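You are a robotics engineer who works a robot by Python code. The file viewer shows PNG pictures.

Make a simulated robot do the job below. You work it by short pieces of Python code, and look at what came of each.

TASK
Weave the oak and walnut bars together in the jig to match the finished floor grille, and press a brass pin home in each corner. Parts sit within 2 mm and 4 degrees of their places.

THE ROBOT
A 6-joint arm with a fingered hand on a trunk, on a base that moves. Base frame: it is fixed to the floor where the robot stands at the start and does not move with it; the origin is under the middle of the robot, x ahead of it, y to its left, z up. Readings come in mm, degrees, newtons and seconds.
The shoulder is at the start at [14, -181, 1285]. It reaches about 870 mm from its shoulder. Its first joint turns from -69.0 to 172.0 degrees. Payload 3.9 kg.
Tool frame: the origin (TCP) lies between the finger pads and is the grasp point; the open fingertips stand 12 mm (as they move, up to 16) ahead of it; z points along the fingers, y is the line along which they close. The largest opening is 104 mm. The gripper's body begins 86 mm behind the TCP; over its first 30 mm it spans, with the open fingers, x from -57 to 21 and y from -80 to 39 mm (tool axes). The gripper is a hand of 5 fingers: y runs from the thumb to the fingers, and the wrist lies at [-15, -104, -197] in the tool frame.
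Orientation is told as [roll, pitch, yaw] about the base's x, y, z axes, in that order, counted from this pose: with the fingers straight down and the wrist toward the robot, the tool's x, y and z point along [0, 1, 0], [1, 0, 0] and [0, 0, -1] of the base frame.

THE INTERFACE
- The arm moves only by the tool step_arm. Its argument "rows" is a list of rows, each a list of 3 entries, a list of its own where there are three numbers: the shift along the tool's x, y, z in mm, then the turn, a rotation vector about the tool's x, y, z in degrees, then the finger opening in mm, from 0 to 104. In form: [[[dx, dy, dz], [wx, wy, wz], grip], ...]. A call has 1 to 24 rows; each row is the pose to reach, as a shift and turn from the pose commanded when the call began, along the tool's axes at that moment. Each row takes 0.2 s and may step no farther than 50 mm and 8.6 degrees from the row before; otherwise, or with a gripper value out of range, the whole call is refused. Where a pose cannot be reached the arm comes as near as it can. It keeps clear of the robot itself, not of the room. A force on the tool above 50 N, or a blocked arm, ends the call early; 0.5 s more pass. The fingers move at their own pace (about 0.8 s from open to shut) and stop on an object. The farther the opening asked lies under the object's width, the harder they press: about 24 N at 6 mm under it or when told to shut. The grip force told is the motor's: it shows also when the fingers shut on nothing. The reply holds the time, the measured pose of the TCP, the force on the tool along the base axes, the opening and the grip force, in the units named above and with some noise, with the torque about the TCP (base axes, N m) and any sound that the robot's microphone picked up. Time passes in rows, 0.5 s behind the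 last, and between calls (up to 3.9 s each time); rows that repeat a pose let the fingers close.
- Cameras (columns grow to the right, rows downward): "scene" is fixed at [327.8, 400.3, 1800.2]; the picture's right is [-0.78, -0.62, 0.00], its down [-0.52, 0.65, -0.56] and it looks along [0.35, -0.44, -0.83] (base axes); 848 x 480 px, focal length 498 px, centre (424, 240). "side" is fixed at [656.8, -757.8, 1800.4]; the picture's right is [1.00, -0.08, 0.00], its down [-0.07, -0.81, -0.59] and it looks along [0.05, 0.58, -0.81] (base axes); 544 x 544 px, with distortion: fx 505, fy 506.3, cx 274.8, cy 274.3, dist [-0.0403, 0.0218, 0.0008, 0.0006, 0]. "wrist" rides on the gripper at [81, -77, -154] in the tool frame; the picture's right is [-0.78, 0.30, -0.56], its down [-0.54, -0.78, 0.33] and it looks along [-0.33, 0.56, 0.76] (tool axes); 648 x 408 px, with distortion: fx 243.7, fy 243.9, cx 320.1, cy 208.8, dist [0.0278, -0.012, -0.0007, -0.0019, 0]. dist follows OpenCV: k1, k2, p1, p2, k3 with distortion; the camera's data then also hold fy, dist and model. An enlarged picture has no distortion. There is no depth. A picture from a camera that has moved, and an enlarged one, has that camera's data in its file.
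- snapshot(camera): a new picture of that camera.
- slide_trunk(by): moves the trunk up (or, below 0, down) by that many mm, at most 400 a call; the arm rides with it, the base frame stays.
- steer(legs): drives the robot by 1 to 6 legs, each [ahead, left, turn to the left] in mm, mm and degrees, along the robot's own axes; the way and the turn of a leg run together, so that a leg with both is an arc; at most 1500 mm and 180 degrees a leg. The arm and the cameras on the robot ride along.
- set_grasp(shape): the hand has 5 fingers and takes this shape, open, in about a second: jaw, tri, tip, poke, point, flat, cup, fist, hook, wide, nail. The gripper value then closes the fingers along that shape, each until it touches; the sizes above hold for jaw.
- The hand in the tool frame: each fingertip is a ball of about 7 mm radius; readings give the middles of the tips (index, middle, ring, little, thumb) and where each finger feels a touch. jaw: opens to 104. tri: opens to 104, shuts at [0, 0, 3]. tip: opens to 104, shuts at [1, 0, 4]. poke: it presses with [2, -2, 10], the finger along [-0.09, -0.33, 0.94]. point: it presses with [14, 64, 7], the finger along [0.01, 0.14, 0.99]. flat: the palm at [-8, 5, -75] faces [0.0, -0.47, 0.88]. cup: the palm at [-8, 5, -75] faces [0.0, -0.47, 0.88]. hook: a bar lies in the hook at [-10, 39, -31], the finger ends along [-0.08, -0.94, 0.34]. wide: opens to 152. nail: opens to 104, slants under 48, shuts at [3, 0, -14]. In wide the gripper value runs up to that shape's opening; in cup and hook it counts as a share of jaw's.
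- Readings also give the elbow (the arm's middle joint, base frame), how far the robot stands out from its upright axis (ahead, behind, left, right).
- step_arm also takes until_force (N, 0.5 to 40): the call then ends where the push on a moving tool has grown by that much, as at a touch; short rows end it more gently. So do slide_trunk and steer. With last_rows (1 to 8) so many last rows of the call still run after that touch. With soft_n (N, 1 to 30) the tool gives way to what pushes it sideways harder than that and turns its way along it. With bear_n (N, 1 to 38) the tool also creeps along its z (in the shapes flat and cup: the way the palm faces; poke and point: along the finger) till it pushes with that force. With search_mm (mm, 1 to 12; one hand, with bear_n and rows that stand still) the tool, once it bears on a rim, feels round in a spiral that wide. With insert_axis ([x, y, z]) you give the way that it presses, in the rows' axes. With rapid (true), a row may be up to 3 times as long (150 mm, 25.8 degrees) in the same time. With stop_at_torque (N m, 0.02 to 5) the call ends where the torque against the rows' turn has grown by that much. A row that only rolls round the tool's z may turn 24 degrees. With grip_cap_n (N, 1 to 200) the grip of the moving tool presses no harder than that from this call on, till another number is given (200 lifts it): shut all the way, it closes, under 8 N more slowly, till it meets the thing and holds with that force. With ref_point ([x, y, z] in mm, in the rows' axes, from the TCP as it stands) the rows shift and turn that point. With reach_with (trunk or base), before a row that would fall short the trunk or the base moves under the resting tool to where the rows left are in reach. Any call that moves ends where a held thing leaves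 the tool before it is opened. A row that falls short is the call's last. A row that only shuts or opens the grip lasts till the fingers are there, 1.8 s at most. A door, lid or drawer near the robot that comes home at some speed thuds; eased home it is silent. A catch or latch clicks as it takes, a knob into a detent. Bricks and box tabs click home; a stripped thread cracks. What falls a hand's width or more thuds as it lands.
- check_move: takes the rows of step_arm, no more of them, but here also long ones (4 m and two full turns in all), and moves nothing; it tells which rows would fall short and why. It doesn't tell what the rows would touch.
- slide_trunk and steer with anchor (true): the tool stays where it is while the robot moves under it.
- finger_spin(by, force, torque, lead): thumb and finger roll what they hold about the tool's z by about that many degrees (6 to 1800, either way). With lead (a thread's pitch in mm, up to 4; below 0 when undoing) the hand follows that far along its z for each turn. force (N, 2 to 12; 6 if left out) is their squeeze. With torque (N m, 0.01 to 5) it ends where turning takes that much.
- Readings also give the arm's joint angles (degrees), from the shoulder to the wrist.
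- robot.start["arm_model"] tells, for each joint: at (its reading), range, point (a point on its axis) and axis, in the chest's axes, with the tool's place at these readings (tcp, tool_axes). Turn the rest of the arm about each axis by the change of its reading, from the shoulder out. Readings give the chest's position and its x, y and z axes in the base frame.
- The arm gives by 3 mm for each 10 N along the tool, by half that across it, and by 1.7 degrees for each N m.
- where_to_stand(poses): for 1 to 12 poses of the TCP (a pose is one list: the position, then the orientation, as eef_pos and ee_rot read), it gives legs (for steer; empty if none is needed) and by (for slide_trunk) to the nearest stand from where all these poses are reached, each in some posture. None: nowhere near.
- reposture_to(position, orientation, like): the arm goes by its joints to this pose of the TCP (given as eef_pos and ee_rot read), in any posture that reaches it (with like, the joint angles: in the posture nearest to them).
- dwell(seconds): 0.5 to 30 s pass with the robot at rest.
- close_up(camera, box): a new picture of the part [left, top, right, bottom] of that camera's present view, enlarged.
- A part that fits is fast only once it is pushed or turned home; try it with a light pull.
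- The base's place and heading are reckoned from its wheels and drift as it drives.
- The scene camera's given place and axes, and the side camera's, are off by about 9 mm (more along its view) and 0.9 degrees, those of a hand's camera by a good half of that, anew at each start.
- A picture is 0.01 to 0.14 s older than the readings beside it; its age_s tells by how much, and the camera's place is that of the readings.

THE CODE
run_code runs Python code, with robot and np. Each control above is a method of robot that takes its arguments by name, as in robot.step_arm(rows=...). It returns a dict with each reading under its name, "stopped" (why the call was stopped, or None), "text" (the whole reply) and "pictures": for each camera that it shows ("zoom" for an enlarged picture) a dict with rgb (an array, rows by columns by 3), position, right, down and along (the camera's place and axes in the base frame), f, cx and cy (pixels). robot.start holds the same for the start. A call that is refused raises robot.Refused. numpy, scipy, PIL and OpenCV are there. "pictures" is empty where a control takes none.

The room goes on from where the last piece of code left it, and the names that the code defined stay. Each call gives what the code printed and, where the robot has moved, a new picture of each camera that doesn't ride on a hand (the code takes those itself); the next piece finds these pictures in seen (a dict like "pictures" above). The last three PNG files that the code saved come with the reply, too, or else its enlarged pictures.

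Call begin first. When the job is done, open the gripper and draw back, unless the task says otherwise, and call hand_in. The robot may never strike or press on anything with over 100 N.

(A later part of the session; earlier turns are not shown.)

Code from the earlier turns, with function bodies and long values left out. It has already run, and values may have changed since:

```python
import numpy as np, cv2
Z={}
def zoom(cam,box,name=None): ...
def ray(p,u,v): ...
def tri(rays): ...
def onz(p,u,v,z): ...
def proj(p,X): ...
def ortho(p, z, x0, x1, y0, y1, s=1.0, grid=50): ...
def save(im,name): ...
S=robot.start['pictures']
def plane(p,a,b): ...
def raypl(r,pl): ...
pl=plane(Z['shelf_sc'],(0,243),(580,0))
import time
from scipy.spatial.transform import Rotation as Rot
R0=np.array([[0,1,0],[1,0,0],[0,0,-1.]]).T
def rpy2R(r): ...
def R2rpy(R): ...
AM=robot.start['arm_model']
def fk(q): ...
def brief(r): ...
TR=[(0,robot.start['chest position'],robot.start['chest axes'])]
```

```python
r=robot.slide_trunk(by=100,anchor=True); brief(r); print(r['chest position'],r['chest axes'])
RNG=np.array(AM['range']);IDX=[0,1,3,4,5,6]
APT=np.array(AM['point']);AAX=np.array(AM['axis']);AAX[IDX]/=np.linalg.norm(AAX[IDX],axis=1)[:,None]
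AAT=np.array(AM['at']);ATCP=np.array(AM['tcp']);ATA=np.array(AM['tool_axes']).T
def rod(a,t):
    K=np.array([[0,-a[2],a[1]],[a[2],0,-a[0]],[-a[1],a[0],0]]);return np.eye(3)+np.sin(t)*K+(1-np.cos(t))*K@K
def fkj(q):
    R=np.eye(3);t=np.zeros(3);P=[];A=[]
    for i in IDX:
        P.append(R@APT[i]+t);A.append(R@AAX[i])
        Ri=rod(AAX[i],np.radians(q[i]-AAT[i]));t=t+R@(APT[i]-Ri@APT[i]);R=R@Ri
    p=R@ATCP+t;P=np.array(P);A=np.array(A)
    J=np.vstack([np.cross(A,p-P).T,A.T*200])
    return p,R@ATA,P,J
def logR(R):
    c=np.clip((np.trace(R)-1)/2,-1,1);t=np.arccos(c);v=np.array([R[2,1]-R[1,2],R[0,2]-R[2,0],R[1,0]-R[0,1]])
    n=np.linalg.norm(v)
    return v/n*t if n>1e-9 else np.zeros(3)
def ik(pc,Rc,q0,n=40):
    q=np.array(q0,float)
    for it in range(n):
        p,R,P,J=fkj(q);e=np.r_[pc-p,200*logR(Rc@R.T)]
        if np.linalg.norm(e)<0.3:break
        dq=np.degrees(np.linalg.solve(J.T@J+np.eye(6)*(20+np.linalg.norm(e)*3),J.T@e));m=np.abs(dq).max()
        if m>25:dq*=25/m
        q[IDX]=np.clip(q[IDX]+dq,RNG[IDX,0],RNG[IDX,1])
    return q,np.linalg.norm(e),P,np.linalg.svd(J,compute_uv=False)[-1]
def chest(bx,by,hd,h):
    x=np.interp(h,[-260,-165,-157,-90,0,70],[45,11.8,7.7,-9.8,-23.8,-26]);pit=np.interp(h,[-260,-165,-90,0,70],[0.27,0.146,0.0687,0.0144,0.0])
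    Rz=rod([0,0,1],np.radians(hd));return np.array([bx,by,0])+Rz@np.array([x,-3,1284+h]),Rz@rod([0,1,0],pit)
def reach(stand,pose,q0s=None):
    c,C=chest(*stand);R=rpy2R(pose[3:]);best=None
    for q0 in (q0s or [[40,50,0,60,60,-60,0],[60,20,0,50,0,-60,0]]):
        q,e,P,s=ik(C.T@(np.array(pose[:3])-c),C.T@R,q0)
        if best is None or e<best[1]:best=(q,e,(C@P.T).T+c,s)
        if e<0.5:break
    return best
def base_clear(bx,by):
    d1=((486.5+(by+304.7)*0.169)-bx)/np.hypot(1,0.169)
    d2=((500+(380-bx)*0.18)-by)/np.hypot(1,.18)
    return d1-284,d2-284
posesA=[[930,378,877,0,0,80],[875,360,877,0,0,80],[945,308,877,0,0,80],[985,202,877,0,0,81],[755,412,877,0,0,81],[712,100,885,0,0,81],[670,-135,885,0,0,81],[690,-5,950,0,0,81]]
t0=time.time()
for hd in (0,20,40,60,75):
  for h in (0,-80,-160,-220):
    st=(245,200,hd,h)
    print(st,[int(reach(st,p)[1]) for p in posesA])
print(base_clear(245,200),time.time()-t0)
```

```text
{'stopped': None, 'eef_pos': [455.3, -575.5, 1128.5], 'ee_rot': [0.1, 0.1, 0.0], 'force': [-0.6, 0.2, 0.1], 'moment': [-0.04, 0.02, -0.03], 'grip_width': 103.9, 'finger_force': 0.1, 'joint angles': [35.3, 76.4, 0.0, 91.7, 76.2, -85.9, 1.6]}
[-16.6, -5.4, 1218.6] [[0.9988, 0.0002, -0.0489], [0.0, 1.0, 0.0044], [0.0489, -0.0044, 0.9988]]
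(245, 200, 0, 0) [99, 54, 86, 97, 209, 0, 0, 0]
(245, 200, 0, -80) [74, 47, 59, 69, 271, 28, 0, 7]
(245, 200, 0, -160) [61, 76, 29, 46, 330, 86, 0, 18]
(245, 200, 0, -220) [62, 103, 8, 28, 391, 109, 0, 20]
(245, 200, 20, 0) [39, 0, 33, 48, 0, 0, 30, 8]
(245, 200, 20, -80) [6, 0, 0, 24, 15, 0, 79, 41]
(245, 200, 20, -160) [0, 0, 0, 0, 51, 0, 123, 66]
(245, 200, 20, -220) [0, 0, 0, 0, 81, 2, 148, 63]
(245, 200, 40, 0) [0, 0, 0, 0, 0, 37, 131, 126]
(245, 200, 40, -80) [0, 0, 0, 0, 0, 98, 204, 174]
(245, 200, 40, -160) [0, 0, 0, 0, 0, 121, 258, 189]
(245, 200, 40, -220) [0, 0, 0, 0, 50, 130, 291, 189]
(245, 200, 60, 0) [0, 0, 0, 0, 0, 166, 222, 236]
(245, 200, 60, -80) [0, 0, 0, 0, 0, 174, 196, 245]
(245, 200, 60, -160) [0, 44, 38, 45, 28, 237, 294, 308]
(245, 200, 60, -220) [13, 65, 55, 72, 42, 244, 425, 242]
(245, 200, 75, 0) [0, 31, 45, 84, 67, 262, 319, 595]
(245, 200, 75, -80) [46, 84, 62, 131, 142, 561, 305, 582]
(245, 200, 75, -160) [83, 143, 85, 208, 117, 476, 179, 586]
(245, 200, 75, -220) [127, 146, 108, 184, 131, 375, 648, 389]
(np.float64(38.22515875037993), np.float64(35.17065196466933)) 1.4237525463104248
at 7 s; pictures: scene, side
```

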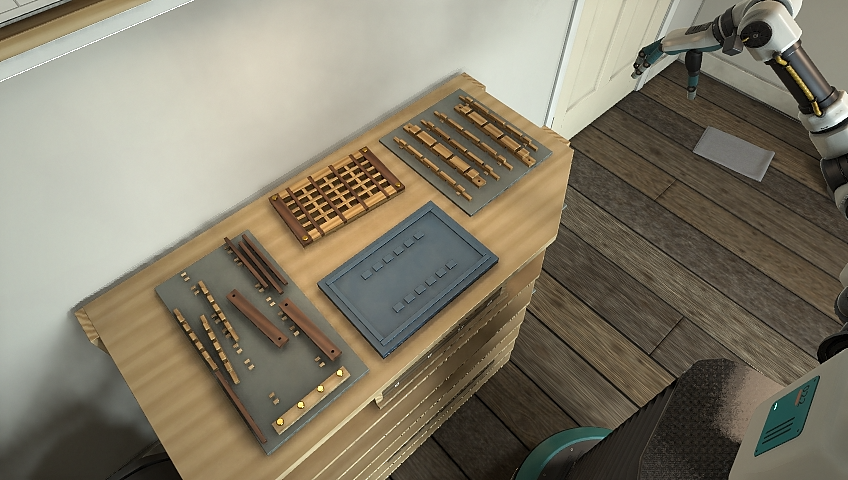

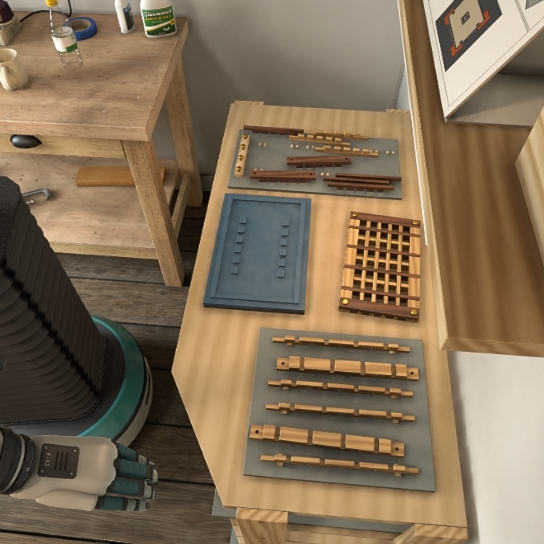

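```python
def okset(st,poses,ups=(0,60)):
    worst=1e9;q=None
    for p in poses:
        for u in ups:
            pp=list(p);pp[2]+=u
            qq,e,P,s=reach(st,pp,([q] if q is not None else [])+[[40,50,0,60,60,-60,0],[60,20,0,50,0,-60,0]])
            if e>0.6:return -1
            q=qq
            m=min(np.min(np.minimum(q[IDX]-RNG[IDX,0],RNG[IDX,1]-q[IDX])),s*0.5,(P[2][2]-940)/4)
            worst=min(worst,m)
    return worst
def search(poses,hds=range(-20,61,10),hs=(60,0,-80,-160),bys=range(-350,230,50),dfs=(30,90,160,240),top=6):
    out=[]
    for by in bys:
        for df in dfs:
            bx=486.5+(by+304.7)*0.169-(284+df)*1.014
            if base_clear(bx,by)[1]<25: continue
            for hd in hds:
                for h in hs:
                    m=okset((bx,by,hd,h),poses)
                    if m>0: out.append((round(m,1),round(bx),by,hd,h))
    out.sort(reverse=True);return out[:top],len(out)
t0=time.time()
jig81=[[670,-135,885,0,0,81],[712,125,885,0,0,81]]
farL=[[930,378,877,0,0,80],[985,202,877,0,0,81]]
print('farL',search(farL,bys=range(0,230,50),dfs=(30,),hds=range(10,81,10)),time.time()-t0)
print('jig81',search(jig81,bys=range(0,230,50),dfs=(30,90,160),hds=range(-20,41,10)),time.time()-t0)
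```

```text
farL ([(np.float64(23.4), 236, 100, 50, -80), (np.float64(22.1), 228, 50, 60, -80), (np.float64(21.7), 245, 150, 40, -80), (np.float64(20.6), 253, 200, 50, 0), (np.float64(18.9), 236, 100, 60, 0), (np.float64(18.3), 253, 200, 30, -80)], 46) 1.657982587814331
jig81 ([(np.float64(29.7), 88, 0, 30, 60), (np.float64(26.4), 96, 50, 30, 60), (np.float64(24.8), 105, 100, 20, 60), (np.float64(23.8), 96, 50, 20, 60), (np.float64(22.8), 113, 150, 20, 60), (np.float64(22.8), 88, 0, 30, 0)], 90) 6.905197858810425
at 7 s; pictures: none, as the robot has not moved
```

```python
t0=time.time()
oakL=[[930,378,877,0,0,80],[875,360,877,0,0,80],[945,308,877,0,0,80]]
jigO=[[680,-65,885,0,0,81],[700,55,885,0,0,81]]
kw=dict(bys=range(-50,230,25),dfs=(25,60),hds=range(10,71,5),hs=(60,0,-60,-120))
print('oak+jig',search(oakL+jigO,**kw),time.time()-t0)
print('wal+jig',search([[985,202,877,0,0,81],[680,-95,885,0,0,81],[700,85,885,0,0,81]],**kw),time.time()-t0)
print('wide+jig',search([[862,275,877,0,0,90],[760,225,877,0,0,85]]+jig81,**kw),time.time()-t0)
jigL=[[617,7,885,0,0,-9],[763,-17,885,0,0,-9]]
trR=[[835,-270,878,0,0,81],[795,-512,878,0,0,81]]
trR2=[[835,-270,878,0,0,-99],[795,-512,878,0,0,-99]]
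kw=dict(bys=range(-450,100,50),dfs=(25,90,160),hds=range(-20,71,10),hs=(60,0,-80,-160))
print('R81+jig',search(trR+jigL,**kw),time.time()-t0)
print('R-99+jig',search(trR2+jigL,**kw),time.time()-t0)
```

```text
oak+jig ([], 0) 17.654481410980225
wal+jig ([], 0) 34.3957941532135
wide+jig ([(np.float64(3.1), 258, 200, 10, 0), (np.float64(1.3), 254, 175, 10, 0), (np.float64(0.0), 258, 200, 15, 60)], 3) 54.57911467552185
R81+jig ([(np.float64(7.8), 108, -300, 50, 60), (np.float64(1.2), 100, -350, 50, 0)], 2) 73.59189629554749
R-99+jig ([(np.float64(9.0), 150, -50, 40, 60), (np.float64(6.1), 142, -100, 40, 60), (np.float64(4.9), 133, -150, 50, 60), (np.float64(3.3), 159, 0, 30, 0), (np.float64(2.6), 167, 50, 40, 0), (np.float64(2.6), 117, -250, 50, 0)], 9) 91.12388920783997
at 7 s; pictures: none, as the robot has not moved
```

```python
ST={'r':r,'grip':104.0}
def upd(r):
    ST['r']=r;return r
def cur():
    r=ST['r'];return np.array(r['eef_pos']),rpy2R(r['ee_rot'])
def rows_to(p0,Ra,p1,Rb,g0,g1,step=35,astep=7):
    d=Ra.T@(p1-p0);w=np.degrees(Rot.from_matrix(Ra.T@Rb).as_rotvec())
    n=int(max(1,np.ceil(np.linalg.norm(d)/step),np.ceil(np.linalg.norm(w)/astep)))
    return d,w,n
def move(p1,rot=None,grip=None,step=30,astep=6,hold=1,**kw):
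    """straight move in the reported base frame"""
    p1=np.array(p1,float)
    if grip is not None: ST['grip']=float(grip)
    for it in range(8):
        p0,Ra=cur();Rb=Ra if rot is None else (rpy2R(rot) if np.size(rot)==3 else rot)
        d,w,n=rows_to(p0,Ra,p1,Rb,0,0,step,astep)
        m=min(n,24-hold)
        rows=[[list(map(float,d*(i+1)/n)),list(map(float,w*(i+1)/n)),ST['grip']] for i in range(m)]
        if m==n: rows+= [rows[-1]]*hold
        r=upd(robot.step_arm(rows=rows,**kw))
        if r['stopped'] or 'out of reach' in r['text'] : print('MOVE:',r['stopped'],[l for l in r['text'].split('\n') if 'reach' in l]);break
        if m==n:break
    return r
def base(): return np.array(ST['r']['robot x, y, heading'])
def drive(x,y,hd,**kw):
    b=base();c,s=np.cos(np.radians(b[2])),np.sin(np.radians(b[2]))
    dx,dy=x-b[0],y-b[1];legs=[]
    if np.hypot(dx,dy)>3: legs.append([float(c*dx+s*dy),float(-s*dx+c*dy),0.0])
    if abs(hd-b[2])>0.5: legs.append([0.0,0.0,float(hd-b[2])])
    r=upd(robot.steer(legs=legs,**kw));print('base',r['robot x, y, heading'],r['stopped']);return r
def trunk_h(): return 70-ST['r']['trunk travel left (down, up)'][1]
r=upd(robot.slide_trunk(by=90,anchor=True));brief(r)
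r=drive(100,50,25);print(r['text'])
```

```text
{'stopped': None, 'eef_pos': [454.1, -575.1, 1128.3], 'ee_rot': [0.0, 0.0, 0.0], 'force': [0.7, -1.1, -0.6], 'moment': [-0.02, 0.0, -0.04], 'grip_width': 103.9, 'finger_force': 0.2, 'joint angles': [7.7, 85.8, 0.0, 93.4, 83.8, -60.6, 3.9]}
base [98.9, 52.3, 23.9] None
time_s: 11.9
eef_pos: [748.0, -291.6, 1129.8]
ee_rot: [0.3, -0.2, 23.8]
force: [0.4, 0.8, 0.0]
moment: [-0.03, 0.0, 0.01]
grip_width: 103.9
finger_force: 0.0
shape: jaw
fingertips: [[5.6, 58.5, 3.5], [-11.1, 58.5, 4.9], [-27.5, 58.8, -0.4], [-42.5, 56.1, -18.9], [-0.3, -59.0, 2.4]]
joint angles: [7.1, 86.4, 0.0, 93.3, 84.4, -59.8, 3.9]
elbow: [345.7, -401.2, 1293.4]
trunk travel left (down, up): [-411.0, 46.0]
robot x, y, heading: [98.9, 52.3, 23.9]
stands out: [530.0, 294.0, 284.0, 639.0]
chest position: [76.1, 36.0, 1308.0]
chest axes: [[0.915, 0.4034, -0.0063], [-0.4034, 0.915, 0.0045], [0.0076, -0.0016, 1.0]]
at 12 s; pictures: scene, side
```

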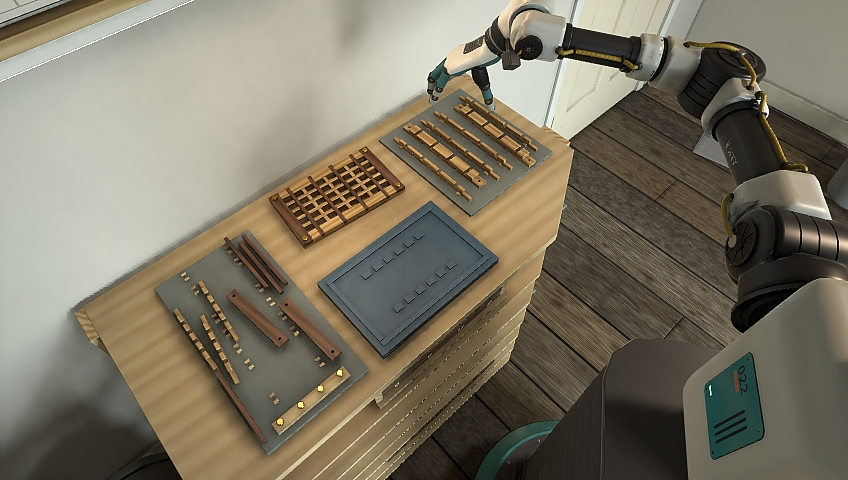

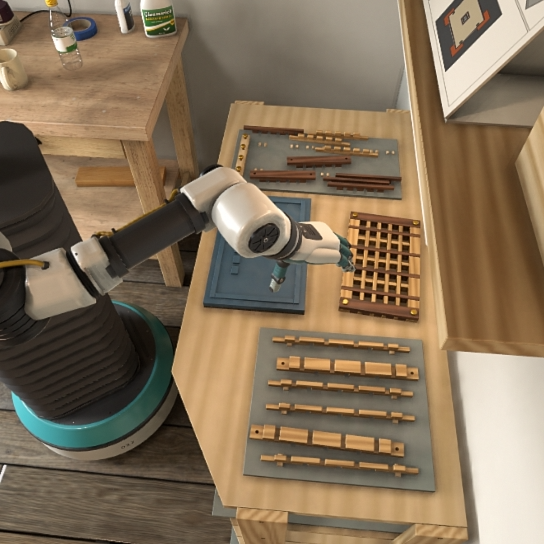

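```python
def snap(cam='wrist',name=None):
    r=robot.snapshot(camera=cam);p=r['pictures'][cam]
    if name: save(p['rgb'],name);Z[name]=p
    return p
r=move([760,-60,1000],[0,0,60]);brief(r)
r=move([760,-20,980],[0,0,81]);brief(r)
r=upd(robot.set_grasp(shape='tri'));print(r['fingertips'])
r=move([760,-20,980],[0,0,81],grip=20,hold=5);brief(r);print(r['fingertips'])
p=snap('wrist','w')
print(robot.snapshot(camera='wrist').keys())
```

```text
{'stopped': None, 'eef_pos': [758.6, -58.1, 1001.5], 'ee_rot': [-0.3, 0.3, 59.7], 'force': [-0.2, 0.1, 0.0], 'moment': [0.01, -0.01, 0.0], 'grip_width': 103.9, 'finger_force': 0.1, 'joint angles': [35.1, 30.3, 0.0, 85.0, 50.4, -90.0, -33.1]}
{'stopped': None, 'eef_pos': [759.8, -19.5, 979.7], 'ee_rot': [0.1, -0.4, 81.2], 'force': [0.3, 0.3, -0.1], 'moment': [-0.02, 0.02, 0.01], 'grip_width': 103.9, 'finger_force': 0.1, 'joint angles': [43.8, 24.4, 0.0, 69.7, 53.1, -96.4, -57.0]}
[[9.1, 58.1, 2.7], [-8.5, 60.0, 3.9], [-24.3, -7.4, -54.4], [-36.0, -9.1, -56.9], [-0.3, -59.0, 2.4]]
{'stopped': None, 'eef_pos': [760.0, -21.0, 979.8], 'ee_rot': [0.0, 0.1, 81.0], 'force': [0.2, -0.6, 0.0], 'moment': [0.01, 0.02, 0.0], 'grip_width': 19.5, 'finger_force': 0.0, 'joint angles': [43.9, 24.2, 0.0, 69.5, 52.5, -96.3, -57.1]}
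[[8.4, 17.3, 4.2], [-8.0, 16.3, 3.5], [-25.5, -6.8, -54.5], [-36.6, -8.6, -61.5], [-0.6, -18.5, 3.4]]
dict_keys(['stopped', 'text', 'taken', 'pictures'])
at 19 s; pictures: scene, side, w.png
```

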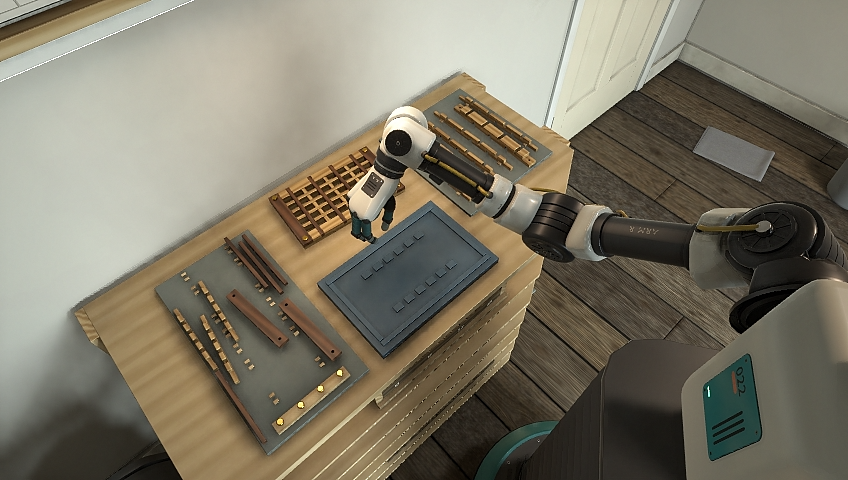

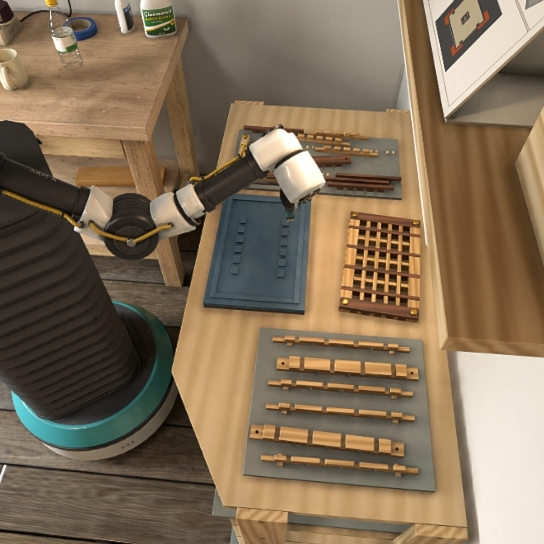

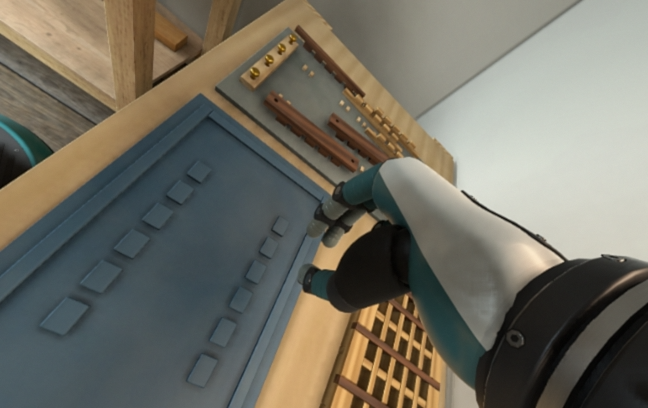

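```python
SZ={'wrist':(648,408),'scene':(848,480),'side':(544,544)}
def mosaic(cam,box,k=3.0,verbose=False):
    W,H=SZ[cam];tw,th=W/k,H/k
    l,t,rr,b=box;l=max(l,0);t=max(t,0);rr=min(rr,W);b=min(b,H)
    nx=max(1,int(np.ceil((rr-l-tw)/(tw*0.93)-1e-6))+1);ny=max(1,int(np.ceil((b-t-th)/(th*0.93)-1e-6))+1)
    xs=np.linspace(l,rr-tw,nx) if nx>1 else [np.clip((l+rr-tw)/2,0,W-tw)]
    ys=np.linspace(t,b-th,ny) if ny>1 else [np.clip((t+b-th)/2,0,H-th)]
    T=[]
    for y in ys:
        for x in xs:
            T.append(robot.close_up(camera=cam,box=[float(x),float(y),float(x+tw),float(y+th)])['pictures']['zoom'])
    if verbose:
        for p in T: print(p['position'],p['along'],p['f'],p['cx'],p['cy'],p['rgb'].shape,p.get('fy'))
    f=np.mean([p['f'] for p in T])
    if len(T)==1:
        p=dict(T[0]);p['cam']=cam;p['mask']=np.ones(p['rgb'].shape[:2],bool);return p
    x0=min(-p['cx']/p['f'] for p in T);x1=max((W-1-p['cx'])/p['f'] for p in T)
    y0=min(-p['cy']/p['f'] for p in T);y1=max((H-1-p['cy'])/p['f'] for p in T)
    w,h=int((x1-x0)*f)+1,int((y1-y0)*f)+1;cx,cy=-x0*f,-y0*f
    acc=np.zeros((h,w,3),np.float32);ws=np.zeros((h,w),np.float32)
    wt=np.minimum.outer(np.minimum(np.arange(H),np.arange(H)[::-1]),np.minimum(np.arange(W),np.arange(W)[::-1])).clip(0,12).astype(np.float32)
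    for p in T:
        s=f/p['f'];M=np.array([[s,0,cx+0.5-s*(p['cx']+0.5)+PIXOFF*(1-s)*0,],[0,s,cy+0.5-s*(p['cy']+0.5)]])
        M=np.array([[s,0,cx-s*p['cx']],[0,s,cy-s*p['cy']]])
        a=cv2.warpAffine(p['rgb'].astype(np.float32),M,(w,h),flags=cv2.INTER_LINEAR);m=cv2.warpAffine(wt,M,(w,h),flags=cv2.INTER_LINEAR)
        acc+=a*m[...,None];ws+=m
    out={'rgb':(acc/np.maximum(ws,1e-6)[...,None]).clip(0,255).astype(np.uint8),'mask':ws>1,'f':f,'cx':cx,'cy':cy,'cam':cam}
    for kk in ('position','right','down','along'): out[kk]=np.mean([p[kk] for p in T],0)
    return out
PIXOFF=0
t0=time.time()
m=mosaic('wrist',[0,70,420,408],3,True);print(time.time()-t0,m['rgb'].shape);save(m['rgb'],'m')
zoom('wrist',[260,180,422,300],'tips')
zoom('scene',[320,170,460,250],'tips_sc')
```

```text
[ 669.9  -84.7 1133.7] [ 0.42  0.5  -0.76] 743.6 960.8 417.7 (411, 648, 3) None
[ 669.9  -84.7 1133.7] [ 0.42  0.5  -0.76] 741.8 652.5 418.4 (411, 648, 3) None
[ 669.9  -84.7 1133.7] [ 0.42  0.5  -0.76] 734.9 347.2 416.7 (411, 648, 3) None
[ 669.9  -84.7 1133.7] [ 0.42  0.5  -0.76] 742.7 960.2 114.0 (411, 648, 3) None
[ 669.9  -84.7 1133.7] [ 0.42  0.5  -0.76] 738.6 651.2 114.2 (411, 648, 3) None
[ 669.9  -84.7 1133.7] [ 0.42  0.5  -0.76] 735.2 347.1 114.6 (411, 648, 3) None
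[ 669.9  -84.7 1133.7] [ 0.42  0.5  -0.76] 730.4 954.0 -186.2 (411, 648, 3) None
[ 669.9  -84.7 1133.7] [ 0.42  0.5  -0.76] 743.2 652.7 -189.8 (411, 648, 3) None
[ 669.9  -84.7 1133.7] [ 0.42  0.5  -0.76] 735.7 347.1 -186.6 (411, 648, 3) None
5.198376655578613 (1019, 1266, 3)
at 19 s; pictures: m.png, tips.png, tips_sc.png
```

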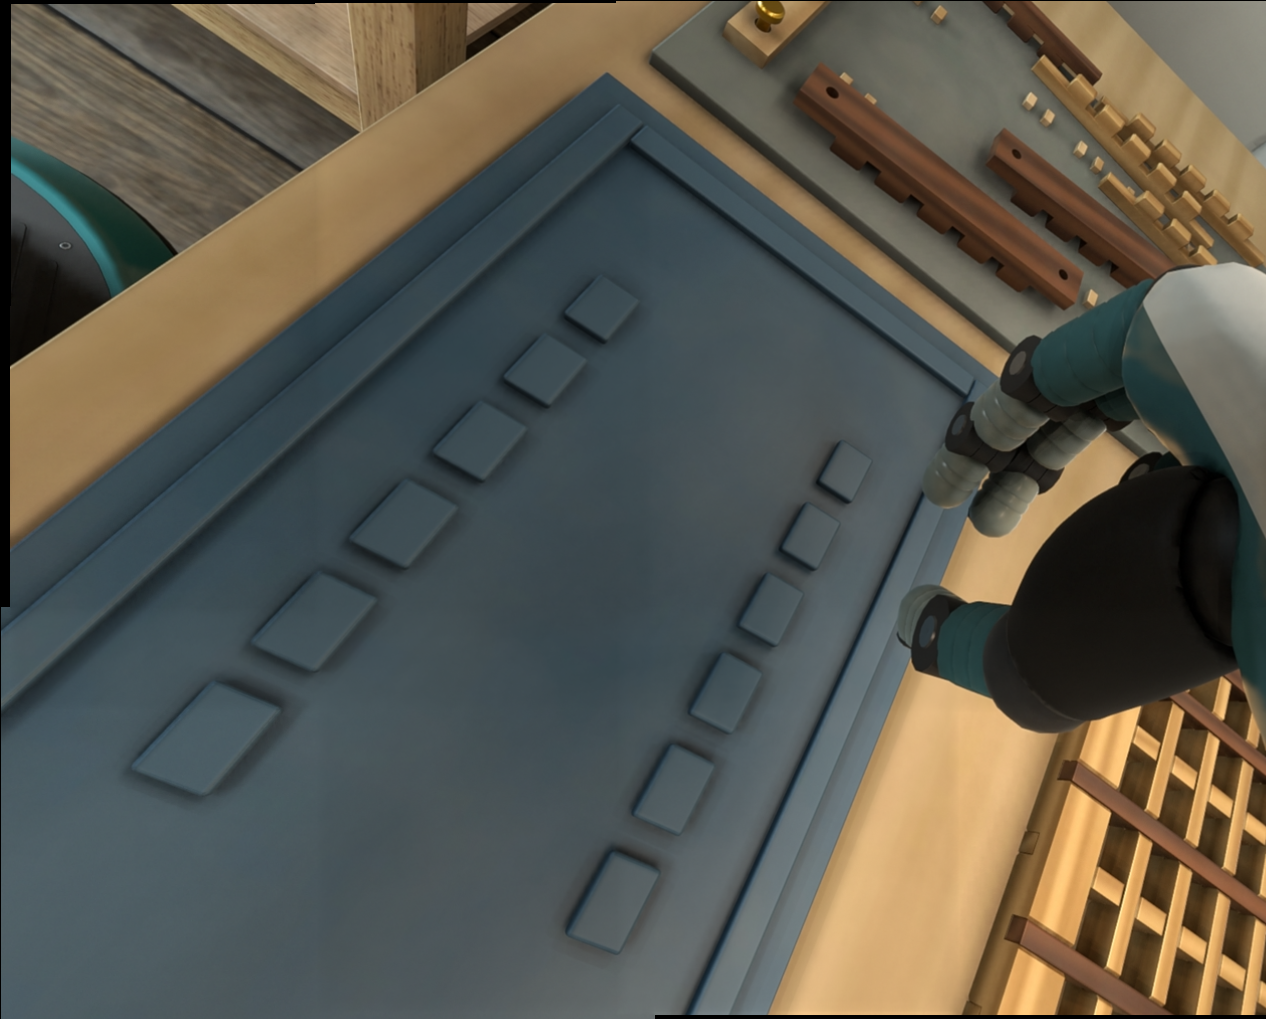

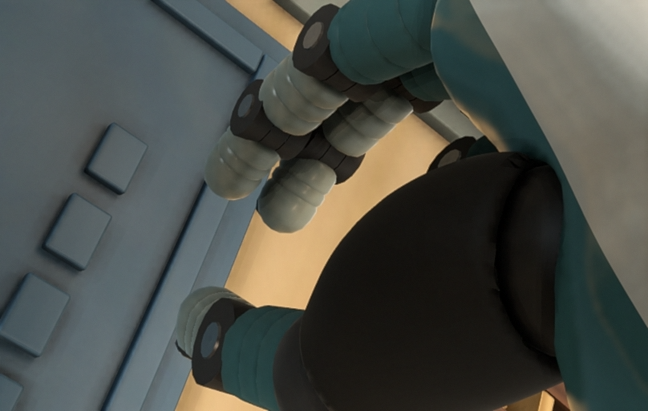

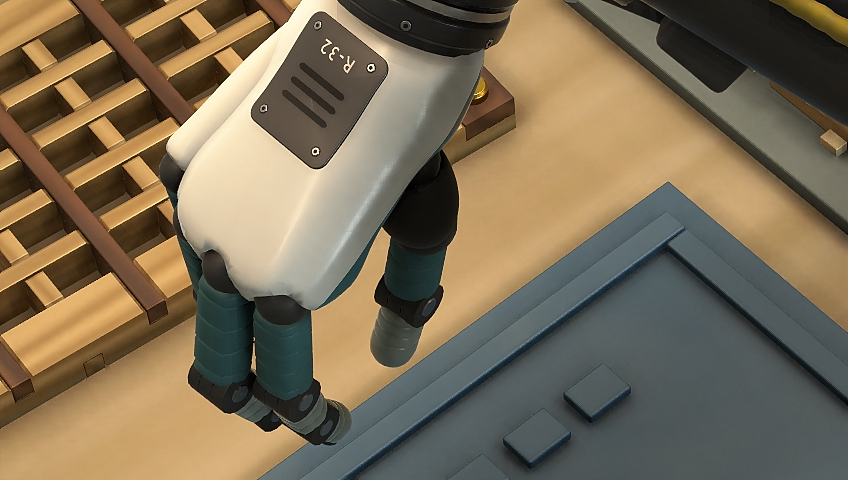

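```python
import pickle
def stand_now():
    b=base();return (b[0],b[1],b[2],trunk_h())
def can(pose):
    r=ST['r'];C=np.array(r['chest axes']).T;c=np.array(r['chest position'])
    q,e,P,s=ik(C.T@(np.array(pose[:3])-c),C.T@rpy2R(pose[3:]),r['joint angles'])
    return round(e,1),q.round(0),round(s),((C@P.T).T+c)[2].round(0)
cal_poses=[[760,-20,930,0,0,81],[700,-70,930,0,0,81],[800,-100,960,0,-15,70],[830,-120,960,0,-10,30],[820,-60,940,0,-15,-9],[760,-60,930,0,0,-9],[740,-60,1030,0,-10,10],[720,-40,960,0,0,-45]]
for p in cal_poses: print(p,can(p))
```

```text
[760, -20, 930, 0, 0, 81] (np.float64(0.1), array([ 43.,  23.,   0.,  62.,  51., -90., -63.]), 63, array([ 444., -135., 1103.]))
[700, -70, 930, 0, 0, 81] (np.float64(0.0), array([ 25.,  34.,   0.,  85.,  64., -90., -54.]), 79, array([ 390., -219., 1073.]))
[800, -100, 960, 0, -15, 70] (np.float64(0.2), array([ 43.,  37.,   0.,  54.,  75., -80., -67.]), 45, array([ 449., -208., 1134.]))
[830, -120, 960, 0, -10, 30] (np.float64(0.0), array([ 30.,  33.,   0.,  75.,  42., -62., -16.]), 79, array([ 408., -207., 1085.]))
[820, -60, 940, 0, -15, -9] (np.float64(0.0), array([ 27.,  12.,   0.,  76., -17., -59.,  35.]), 90, array([ 370., -100., 1034.]))
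[760, -60, 930, 0, 0, -9] (np.float64(0.3), array([ 25.,  13.,   0.,  85.,  -6., -78.,  30.]), 104, array([ 364., -109., 1030.]))
[740, -60, 1030, 0, -10, 10] (np.float64(0.0), array([ 21.,  23.,   0., 108.,  11., -82.,  18.]), 81, array([ 359., -171., 1033.]))
[720, -40, 960, 0, 0, -45] (np.float64(0.0), array([ 30.,   2.,   0.,  83., -33., -96.,  60.]), 111, array([ 361.,  -40., 1036.]))
at 19 s; pictures: none, as the robot has not moved
```

```python
def settle(n=2):
    return upd(robot.step_arm(rows=[[[0,0,0],[0,0,0],ST['grip']]]*n))
def look(box=(0,0,520,408),k=2.5):
    r=settle()
    m=mosaic('wrist',box,k);m['tp']=np.array(r['eef_pos']);m['tR']=rpy2R(r['ee_rot']);m['base']=base();m['q']=r['joint angles'];m['tips']=np.array(r['fingertips'])
    return m
CAL=[]
for p in cal_poses:
    r=move(p[:3],p[3:]);m=look();CAL.append(m)
    print(m['tp'],R2rpy(m['tR']),m['tR'].T@(m['position']-m['tp']),m['tR'].T@m['along'])
def sheet(ims,cols,w):
    ims=[cv2.resize(i,(w,int(w*ims[0].shape[0]/ims[0].shape[1])),interpolation=cv2.INTER_AREA) for i in ims]
    while len(ims)%cols: ims.append(ims[0]*0)
    return np.vstack([np.hstack(ims[i:i+cols]) for i in range(0,len(ims),cols)])
save(sheet([m['rgb'] for m in CAL],3,520),'sheet')
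```

```text
[759.8 -19.7 930.6] [-0.   0.1 81. ] [  80.21  -76.86 -153.07] [-0.34  0.56  0.76]
[699.1 -70.1 931.8] [-0.   0.1 81. ] [  79.54  -77.26 -152.57] [-0.33  0.56  0.76]
[ 802.5 -100.1  958.8] [  0. -15.  70.] [  80.28  -77.84 -152.96] [-0.33  0.56  0.76]
[ 829.3 -119.6  959.8] [  0.4 -10.3  29.9] [  79.5   -75.84 -153.09] [-0.34  0.56  0.76]
[819.1 -61.1 938.9] [ -0.4 -15.1  -8.5] [  81.21  -75.5  -152.59] [-0.33  0.55  0.76]
[759.9 -58.9 930.3] [ 0.   0.3 -9.1] [  81.83  -75.39 -153.31] [-0.33  0.56  0.76]
[ 739.4  -60.4 1029.3] [ -0.1 -10.4   9.6] [  80.97  -75.3  -154.78] [-0.33  0.56  0.76]
[720.8 -40.7 959.6] [ -0.1   0.2 -44.8] [  82.02  -75.35 -155.28] [-0.33  0.56  0.76]
at 36 s; pictures: scene, side, sheet.png
```

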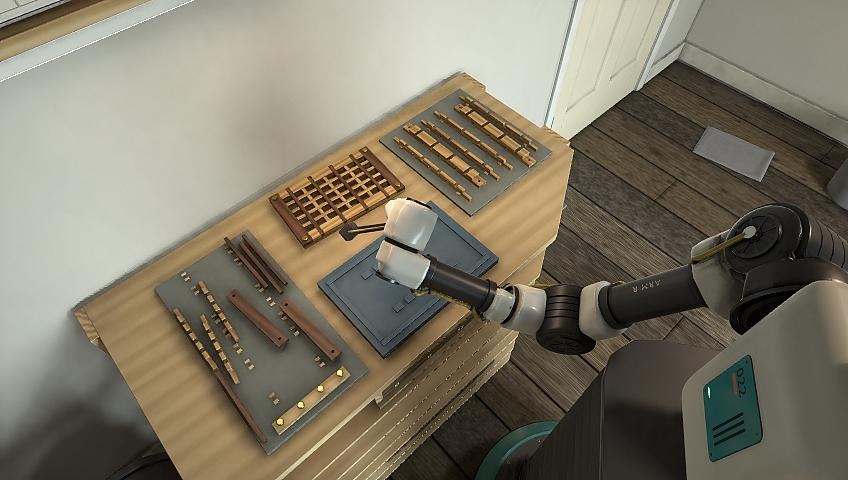

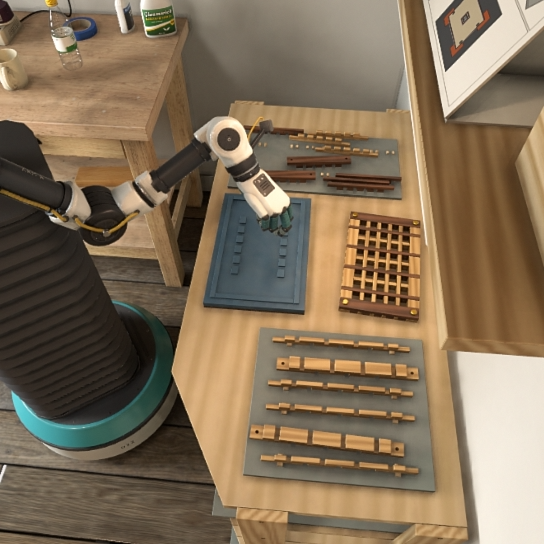

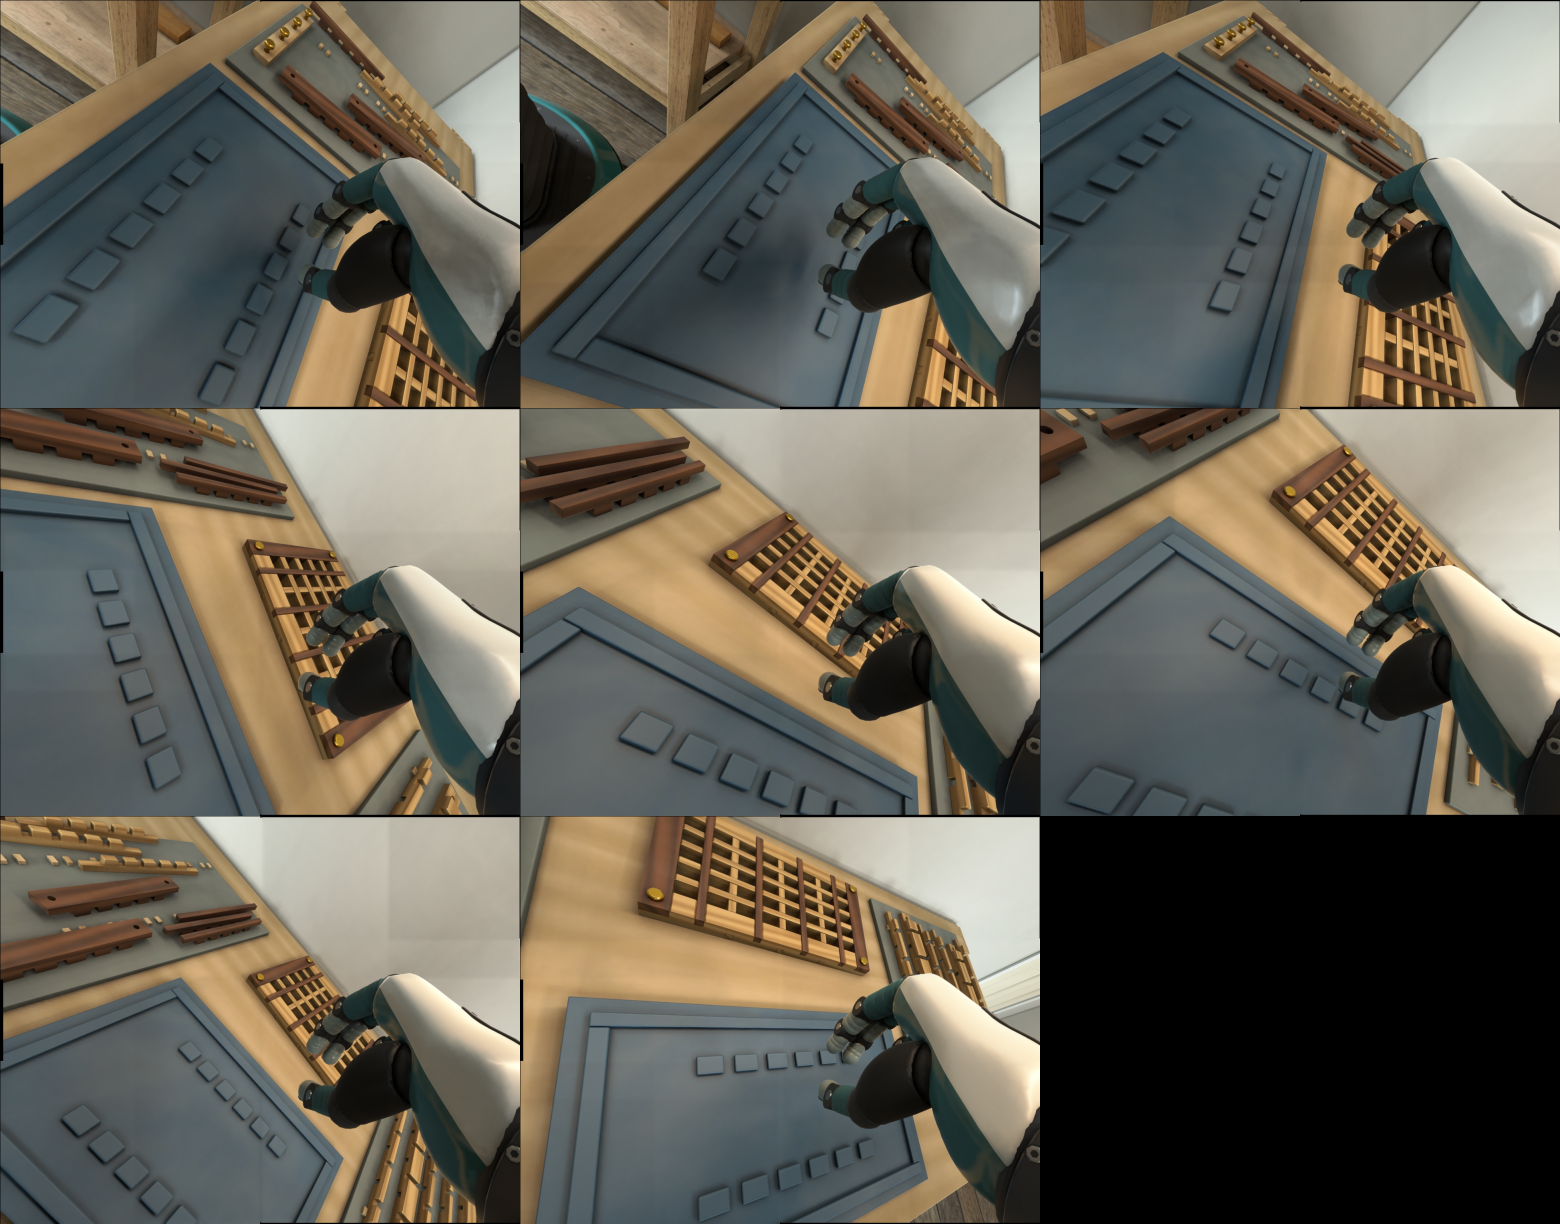

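```python
for i in range(10):
    r=upd(robot.dwell(seconds=0.5));p=snap()
    print(r['time_s'],r['eef_pos'],r['ee_rot'],r['force'],p['position'],np.round(p['along'],4).tolist(),r['joint angles'],r['robot x, y, heading'])
save(CAL[7]['rgb'],'m')
```

```text
36.5 [720.8, -40.8, 959.7] [-0.1, 0.2, -44.8] [0.1, -1.1, 0.5] [ 725.6   70.3 1115.1] [0.1578, -0.6279, -0.7621] [30.0, 1.1, 0.0, 83.6, -33.2, -96.5, 59.3] [98.9, 52.3, 23.9]
37.0 [720.8, -40.9, 959.7] [-0.1, 0.2, -44.8] [-0.4, 0.1, 0.1] [ 725.6   70.3 1115. ] [0.1577, -0.6279, -0.7621] [30.0, 1.1, 0.0, 83.6, -33.2, -96.5, 59.3] [98.9, 52.3, 23.9]
37.5 [720.8, -40.9, 959.6] [-0.1, 0.2, -44.8] [0.4, -0.6, 1.4] [ 725.6   70.3 1115. ] [0.1577, -0.6279, -0.7621] [30.0, 1.1, 0.0, 83.6, -33.2, -96.5, 59.3] [98.9, 52.3, 23.9]
38.0 [720.8, -40.8, 959.6] [-0.1, 0.2, -44.8] [-0.1, 0.4, 0.5] [ 725.6   70.4 1115. ] [0.1577, -0.6279, -0.7622] [30.0, 1.1, 0.0, 83.6, -33.2, -96.5, 59.3] [98.9, 52.3, 23.9]
38.6 [720.8, -40.8, 959.6] [-0.1, 0.2, -44.8] [0.4, -0.3, -0.9] [ 725.6   70.4 1115. ] [0.1577, -0.6279, -0.7622] [30.0, 1.1, 0.0, 83.6, -33.2, -96.5, 59.3] [98.9, 52.3, 23.9]
39.1 [720.8, -40.8, 959.6] [-0.1, 0.2, -44.8] [-0.1, -0.6, 0.0] [ 725.6   70.4 1115. ] [0.1577, -0.6279, -0.7622] [30.0, 1.1, 0.0, 83.6, -33.2, -96.5, 59.3] [98.9, 52.3, 23.9]
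39.6 [720.8, -40.8, 959.7] [-0.1, 0.2, -44.8] [0.0, -0.1, 0.6] [ 725.6   70.3 1115. ] [0.1577, -0.6279, -0.7621] [30.0, 1.1, 0.0, 83.6, -33.2, -96.5, 59.3] [98.9, 52.3, 23.9]
40.1 [720.8, -40.8, 959.6] [-0.1, 0.2, -44.8] [1.5, -0.1, 0.1] [ 725.6   70.3 1115. ] [0.1577, -0.6279, -0.7622] [30.0, 1.1, 0.0, 83.6, -33.2, -96.5, 59.3] [98.9, 52.3, 23.9]
40.6 [720.8, -40.8, 959.6] [-0.1, 0.2, -44.8] [0.3, -0.3, 0.8] [ 725.6   70.4 1115. ] [0.1577, -0.6279, -0.7622] [30.0, 1.1, 0.0, 83.6, -33.2, -96.5, 59.3] [98.9, 52.3, 23.9]
41.1 [720.8, -40.8, 959.6] [-0.1, 0.2, -44.8] [-1.1, -0.2, 0.4] [ 725.6   70.3 1115. ] [0.1577, -0.6279, -0.7622] [30.0, 1.1, 0.0, 83.6, -33.2, -96.5, 59.3] [98.9, 52.3, 23.9]
at 41 s; pictures: scene, side, m.png
```

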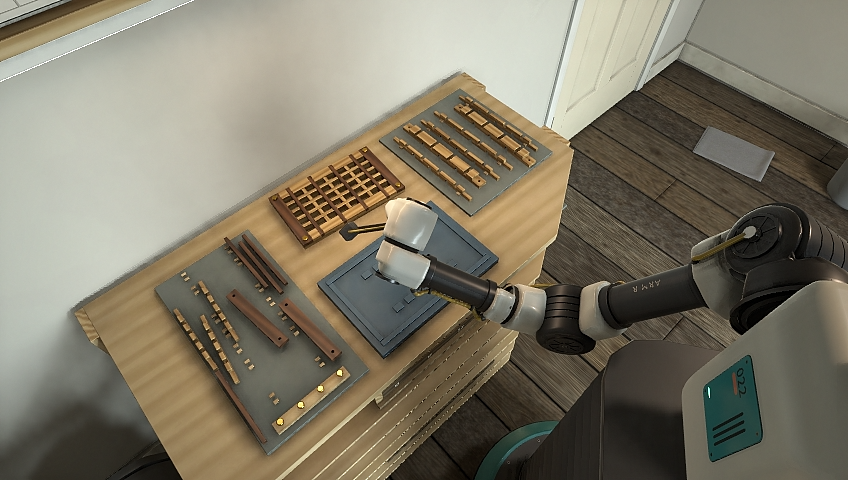

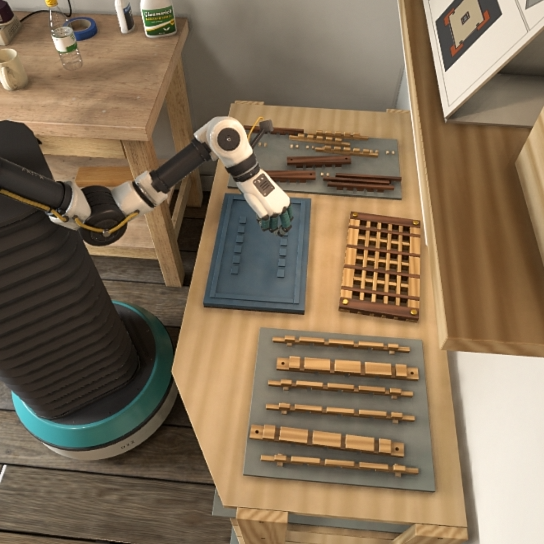

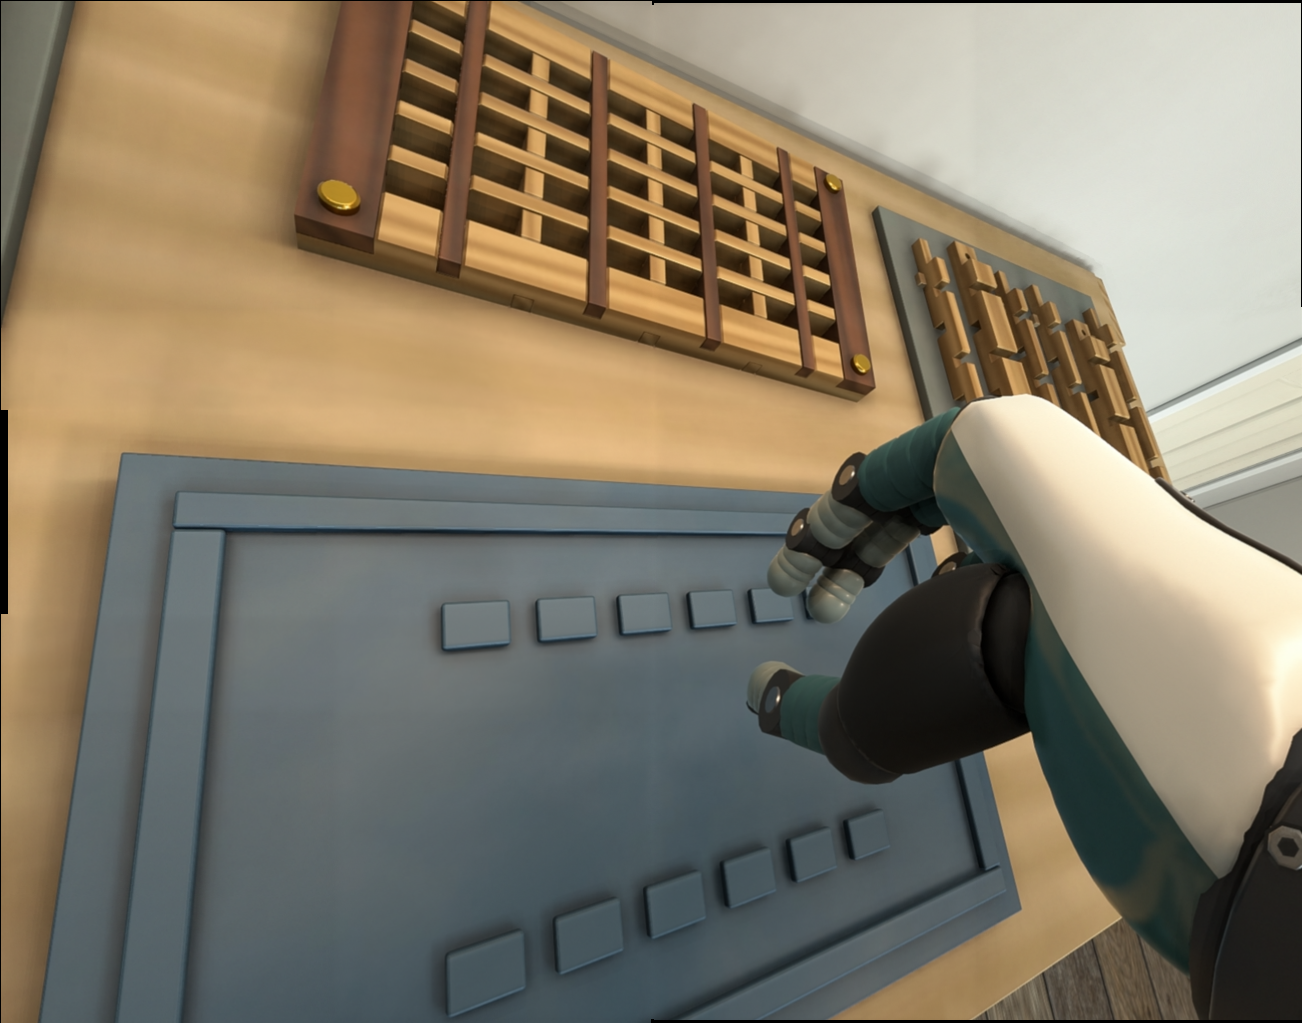

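```python
for p in [[650,-150,1100,0,0,0],[650,-230,1150,-25,0,0],[650,-300,1180,-50,0,0]]: print(can(p))
r=move([650,-150,1100],[0,0,0]);r=move([650,-300,1180],[-50,0,0]);brief(r)
def zoom_at(cam,X,half,name=None):
    p=S[cam] if cam!='wrist' else snap()
    u,v=proj(p,X)[0];W,H=SZ[cam];hw=half*W/H
    return zoom(cam,[float(max(0,u-hw)),float(max(0,v-half)),float(min(W,u+hw)),float(min(H,v+half))],name)
ims=[]
def prof():
    p0,Ra=cur();p=zoom_at('side',p0+Ra@np.array([0,0,-30]),48);im=p['rgb'].copy()
    for t in ST['r']['fingertips']:
        u,v=proj(p,p0+Ra@np.array(t))[0];cv2.circle(im,(int(u),int(v)),3,(255,0,0),-1)
    print(ST['r']['shape'],ST['r']['grip_width'],ST['r']['fingertips']);return im
for sh,g in [('tri',20),('tri',8),('tip',20),('tip',8),('nail',20),('nail',8)]:
    if ST['r']['shape']!=sh: upd(robot.set_grasp(shape=sh))
    ST['grip']=g;settle(6);ims.append(prof())
save(sheet(ims,3,544),'sheet')
```

```text
(np.float64(1.6), array([ -2.,  78.,   0., 130.,  47., -79.,  64.]), 2, array([ 338., -385., 1221.]))
(np.float64(0.0), array([  15.,   59.,    0.,  126.,   26., -111.,   30.]), 15, array([ 363., -335., 1151.]))
(np.float64(0.0), array([  15.,   53.,    0.,  121.,   -1., -112.,    3.]), 25, array([ 362., -316., 1125.]))
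{'stopped': None, 'eef_pos': [651.8, -297.4, 1178.4], 'ee_rot': [-49.8, 0.2, -0.1], 'force': [0.0, -1.0, 0.6], 'moment': [-0.02, -0.02, 0.01], 'grip_width': 19.4, 'finger_force': 0.1, 'joint angles': [-11.3, 96.0, 0.0, 128.4, 32.0, -98.9, 47.4]}
tri 19.4 [[9.2, 17.4, 4.1], [-8.0, 16.3, 3.5], [-25.5, -6.8, -54.5], [-36.6, -8.6, -61.5], [-0.6, -18.5, 3.4]]
tri 7.2 [[8.9, 11.0, 4.0], [-8.0, 10.8, 4.3], [-25.5, -6.8, -54.5], [-35.3, -8.1, -61.9], [0.0, -11.5, 3.1]]
tip 18.6 [[-0.4, 16.6, 3.7], [-8.6, -3.7, -47.0], [-24.6, -7.4, -56.3], [-36.2, -7.4, -62.0], [-0.5, -17.9, 2.8]]
tip 4.7 [[0.6, 10.8, 3.7], [-8.6, -3.7, -47.0], [-24.6, -7.4, -56.3], [-36.0, -8.0, -62.6], [-0.1, -11.1, 3.4]]
nail 20.0 [[2.6, 17.4, -14.3], [-8.6, -3.7, -47.0], [-25.1, -7.2, -55.0], [-36.0, -8.0, -62.6], [2.0, -18.0, -15.1]]
nail 7.8 [[3.8, 10.9, -14.3], [-8.6, -3.7, -47.0], [-25.1, -7.2, -55.0], [-36.8, -7.5, -62.3], [2.5, -12.2, -14.8]]
at 61 s; pictures: scene, side, sheet.png
```

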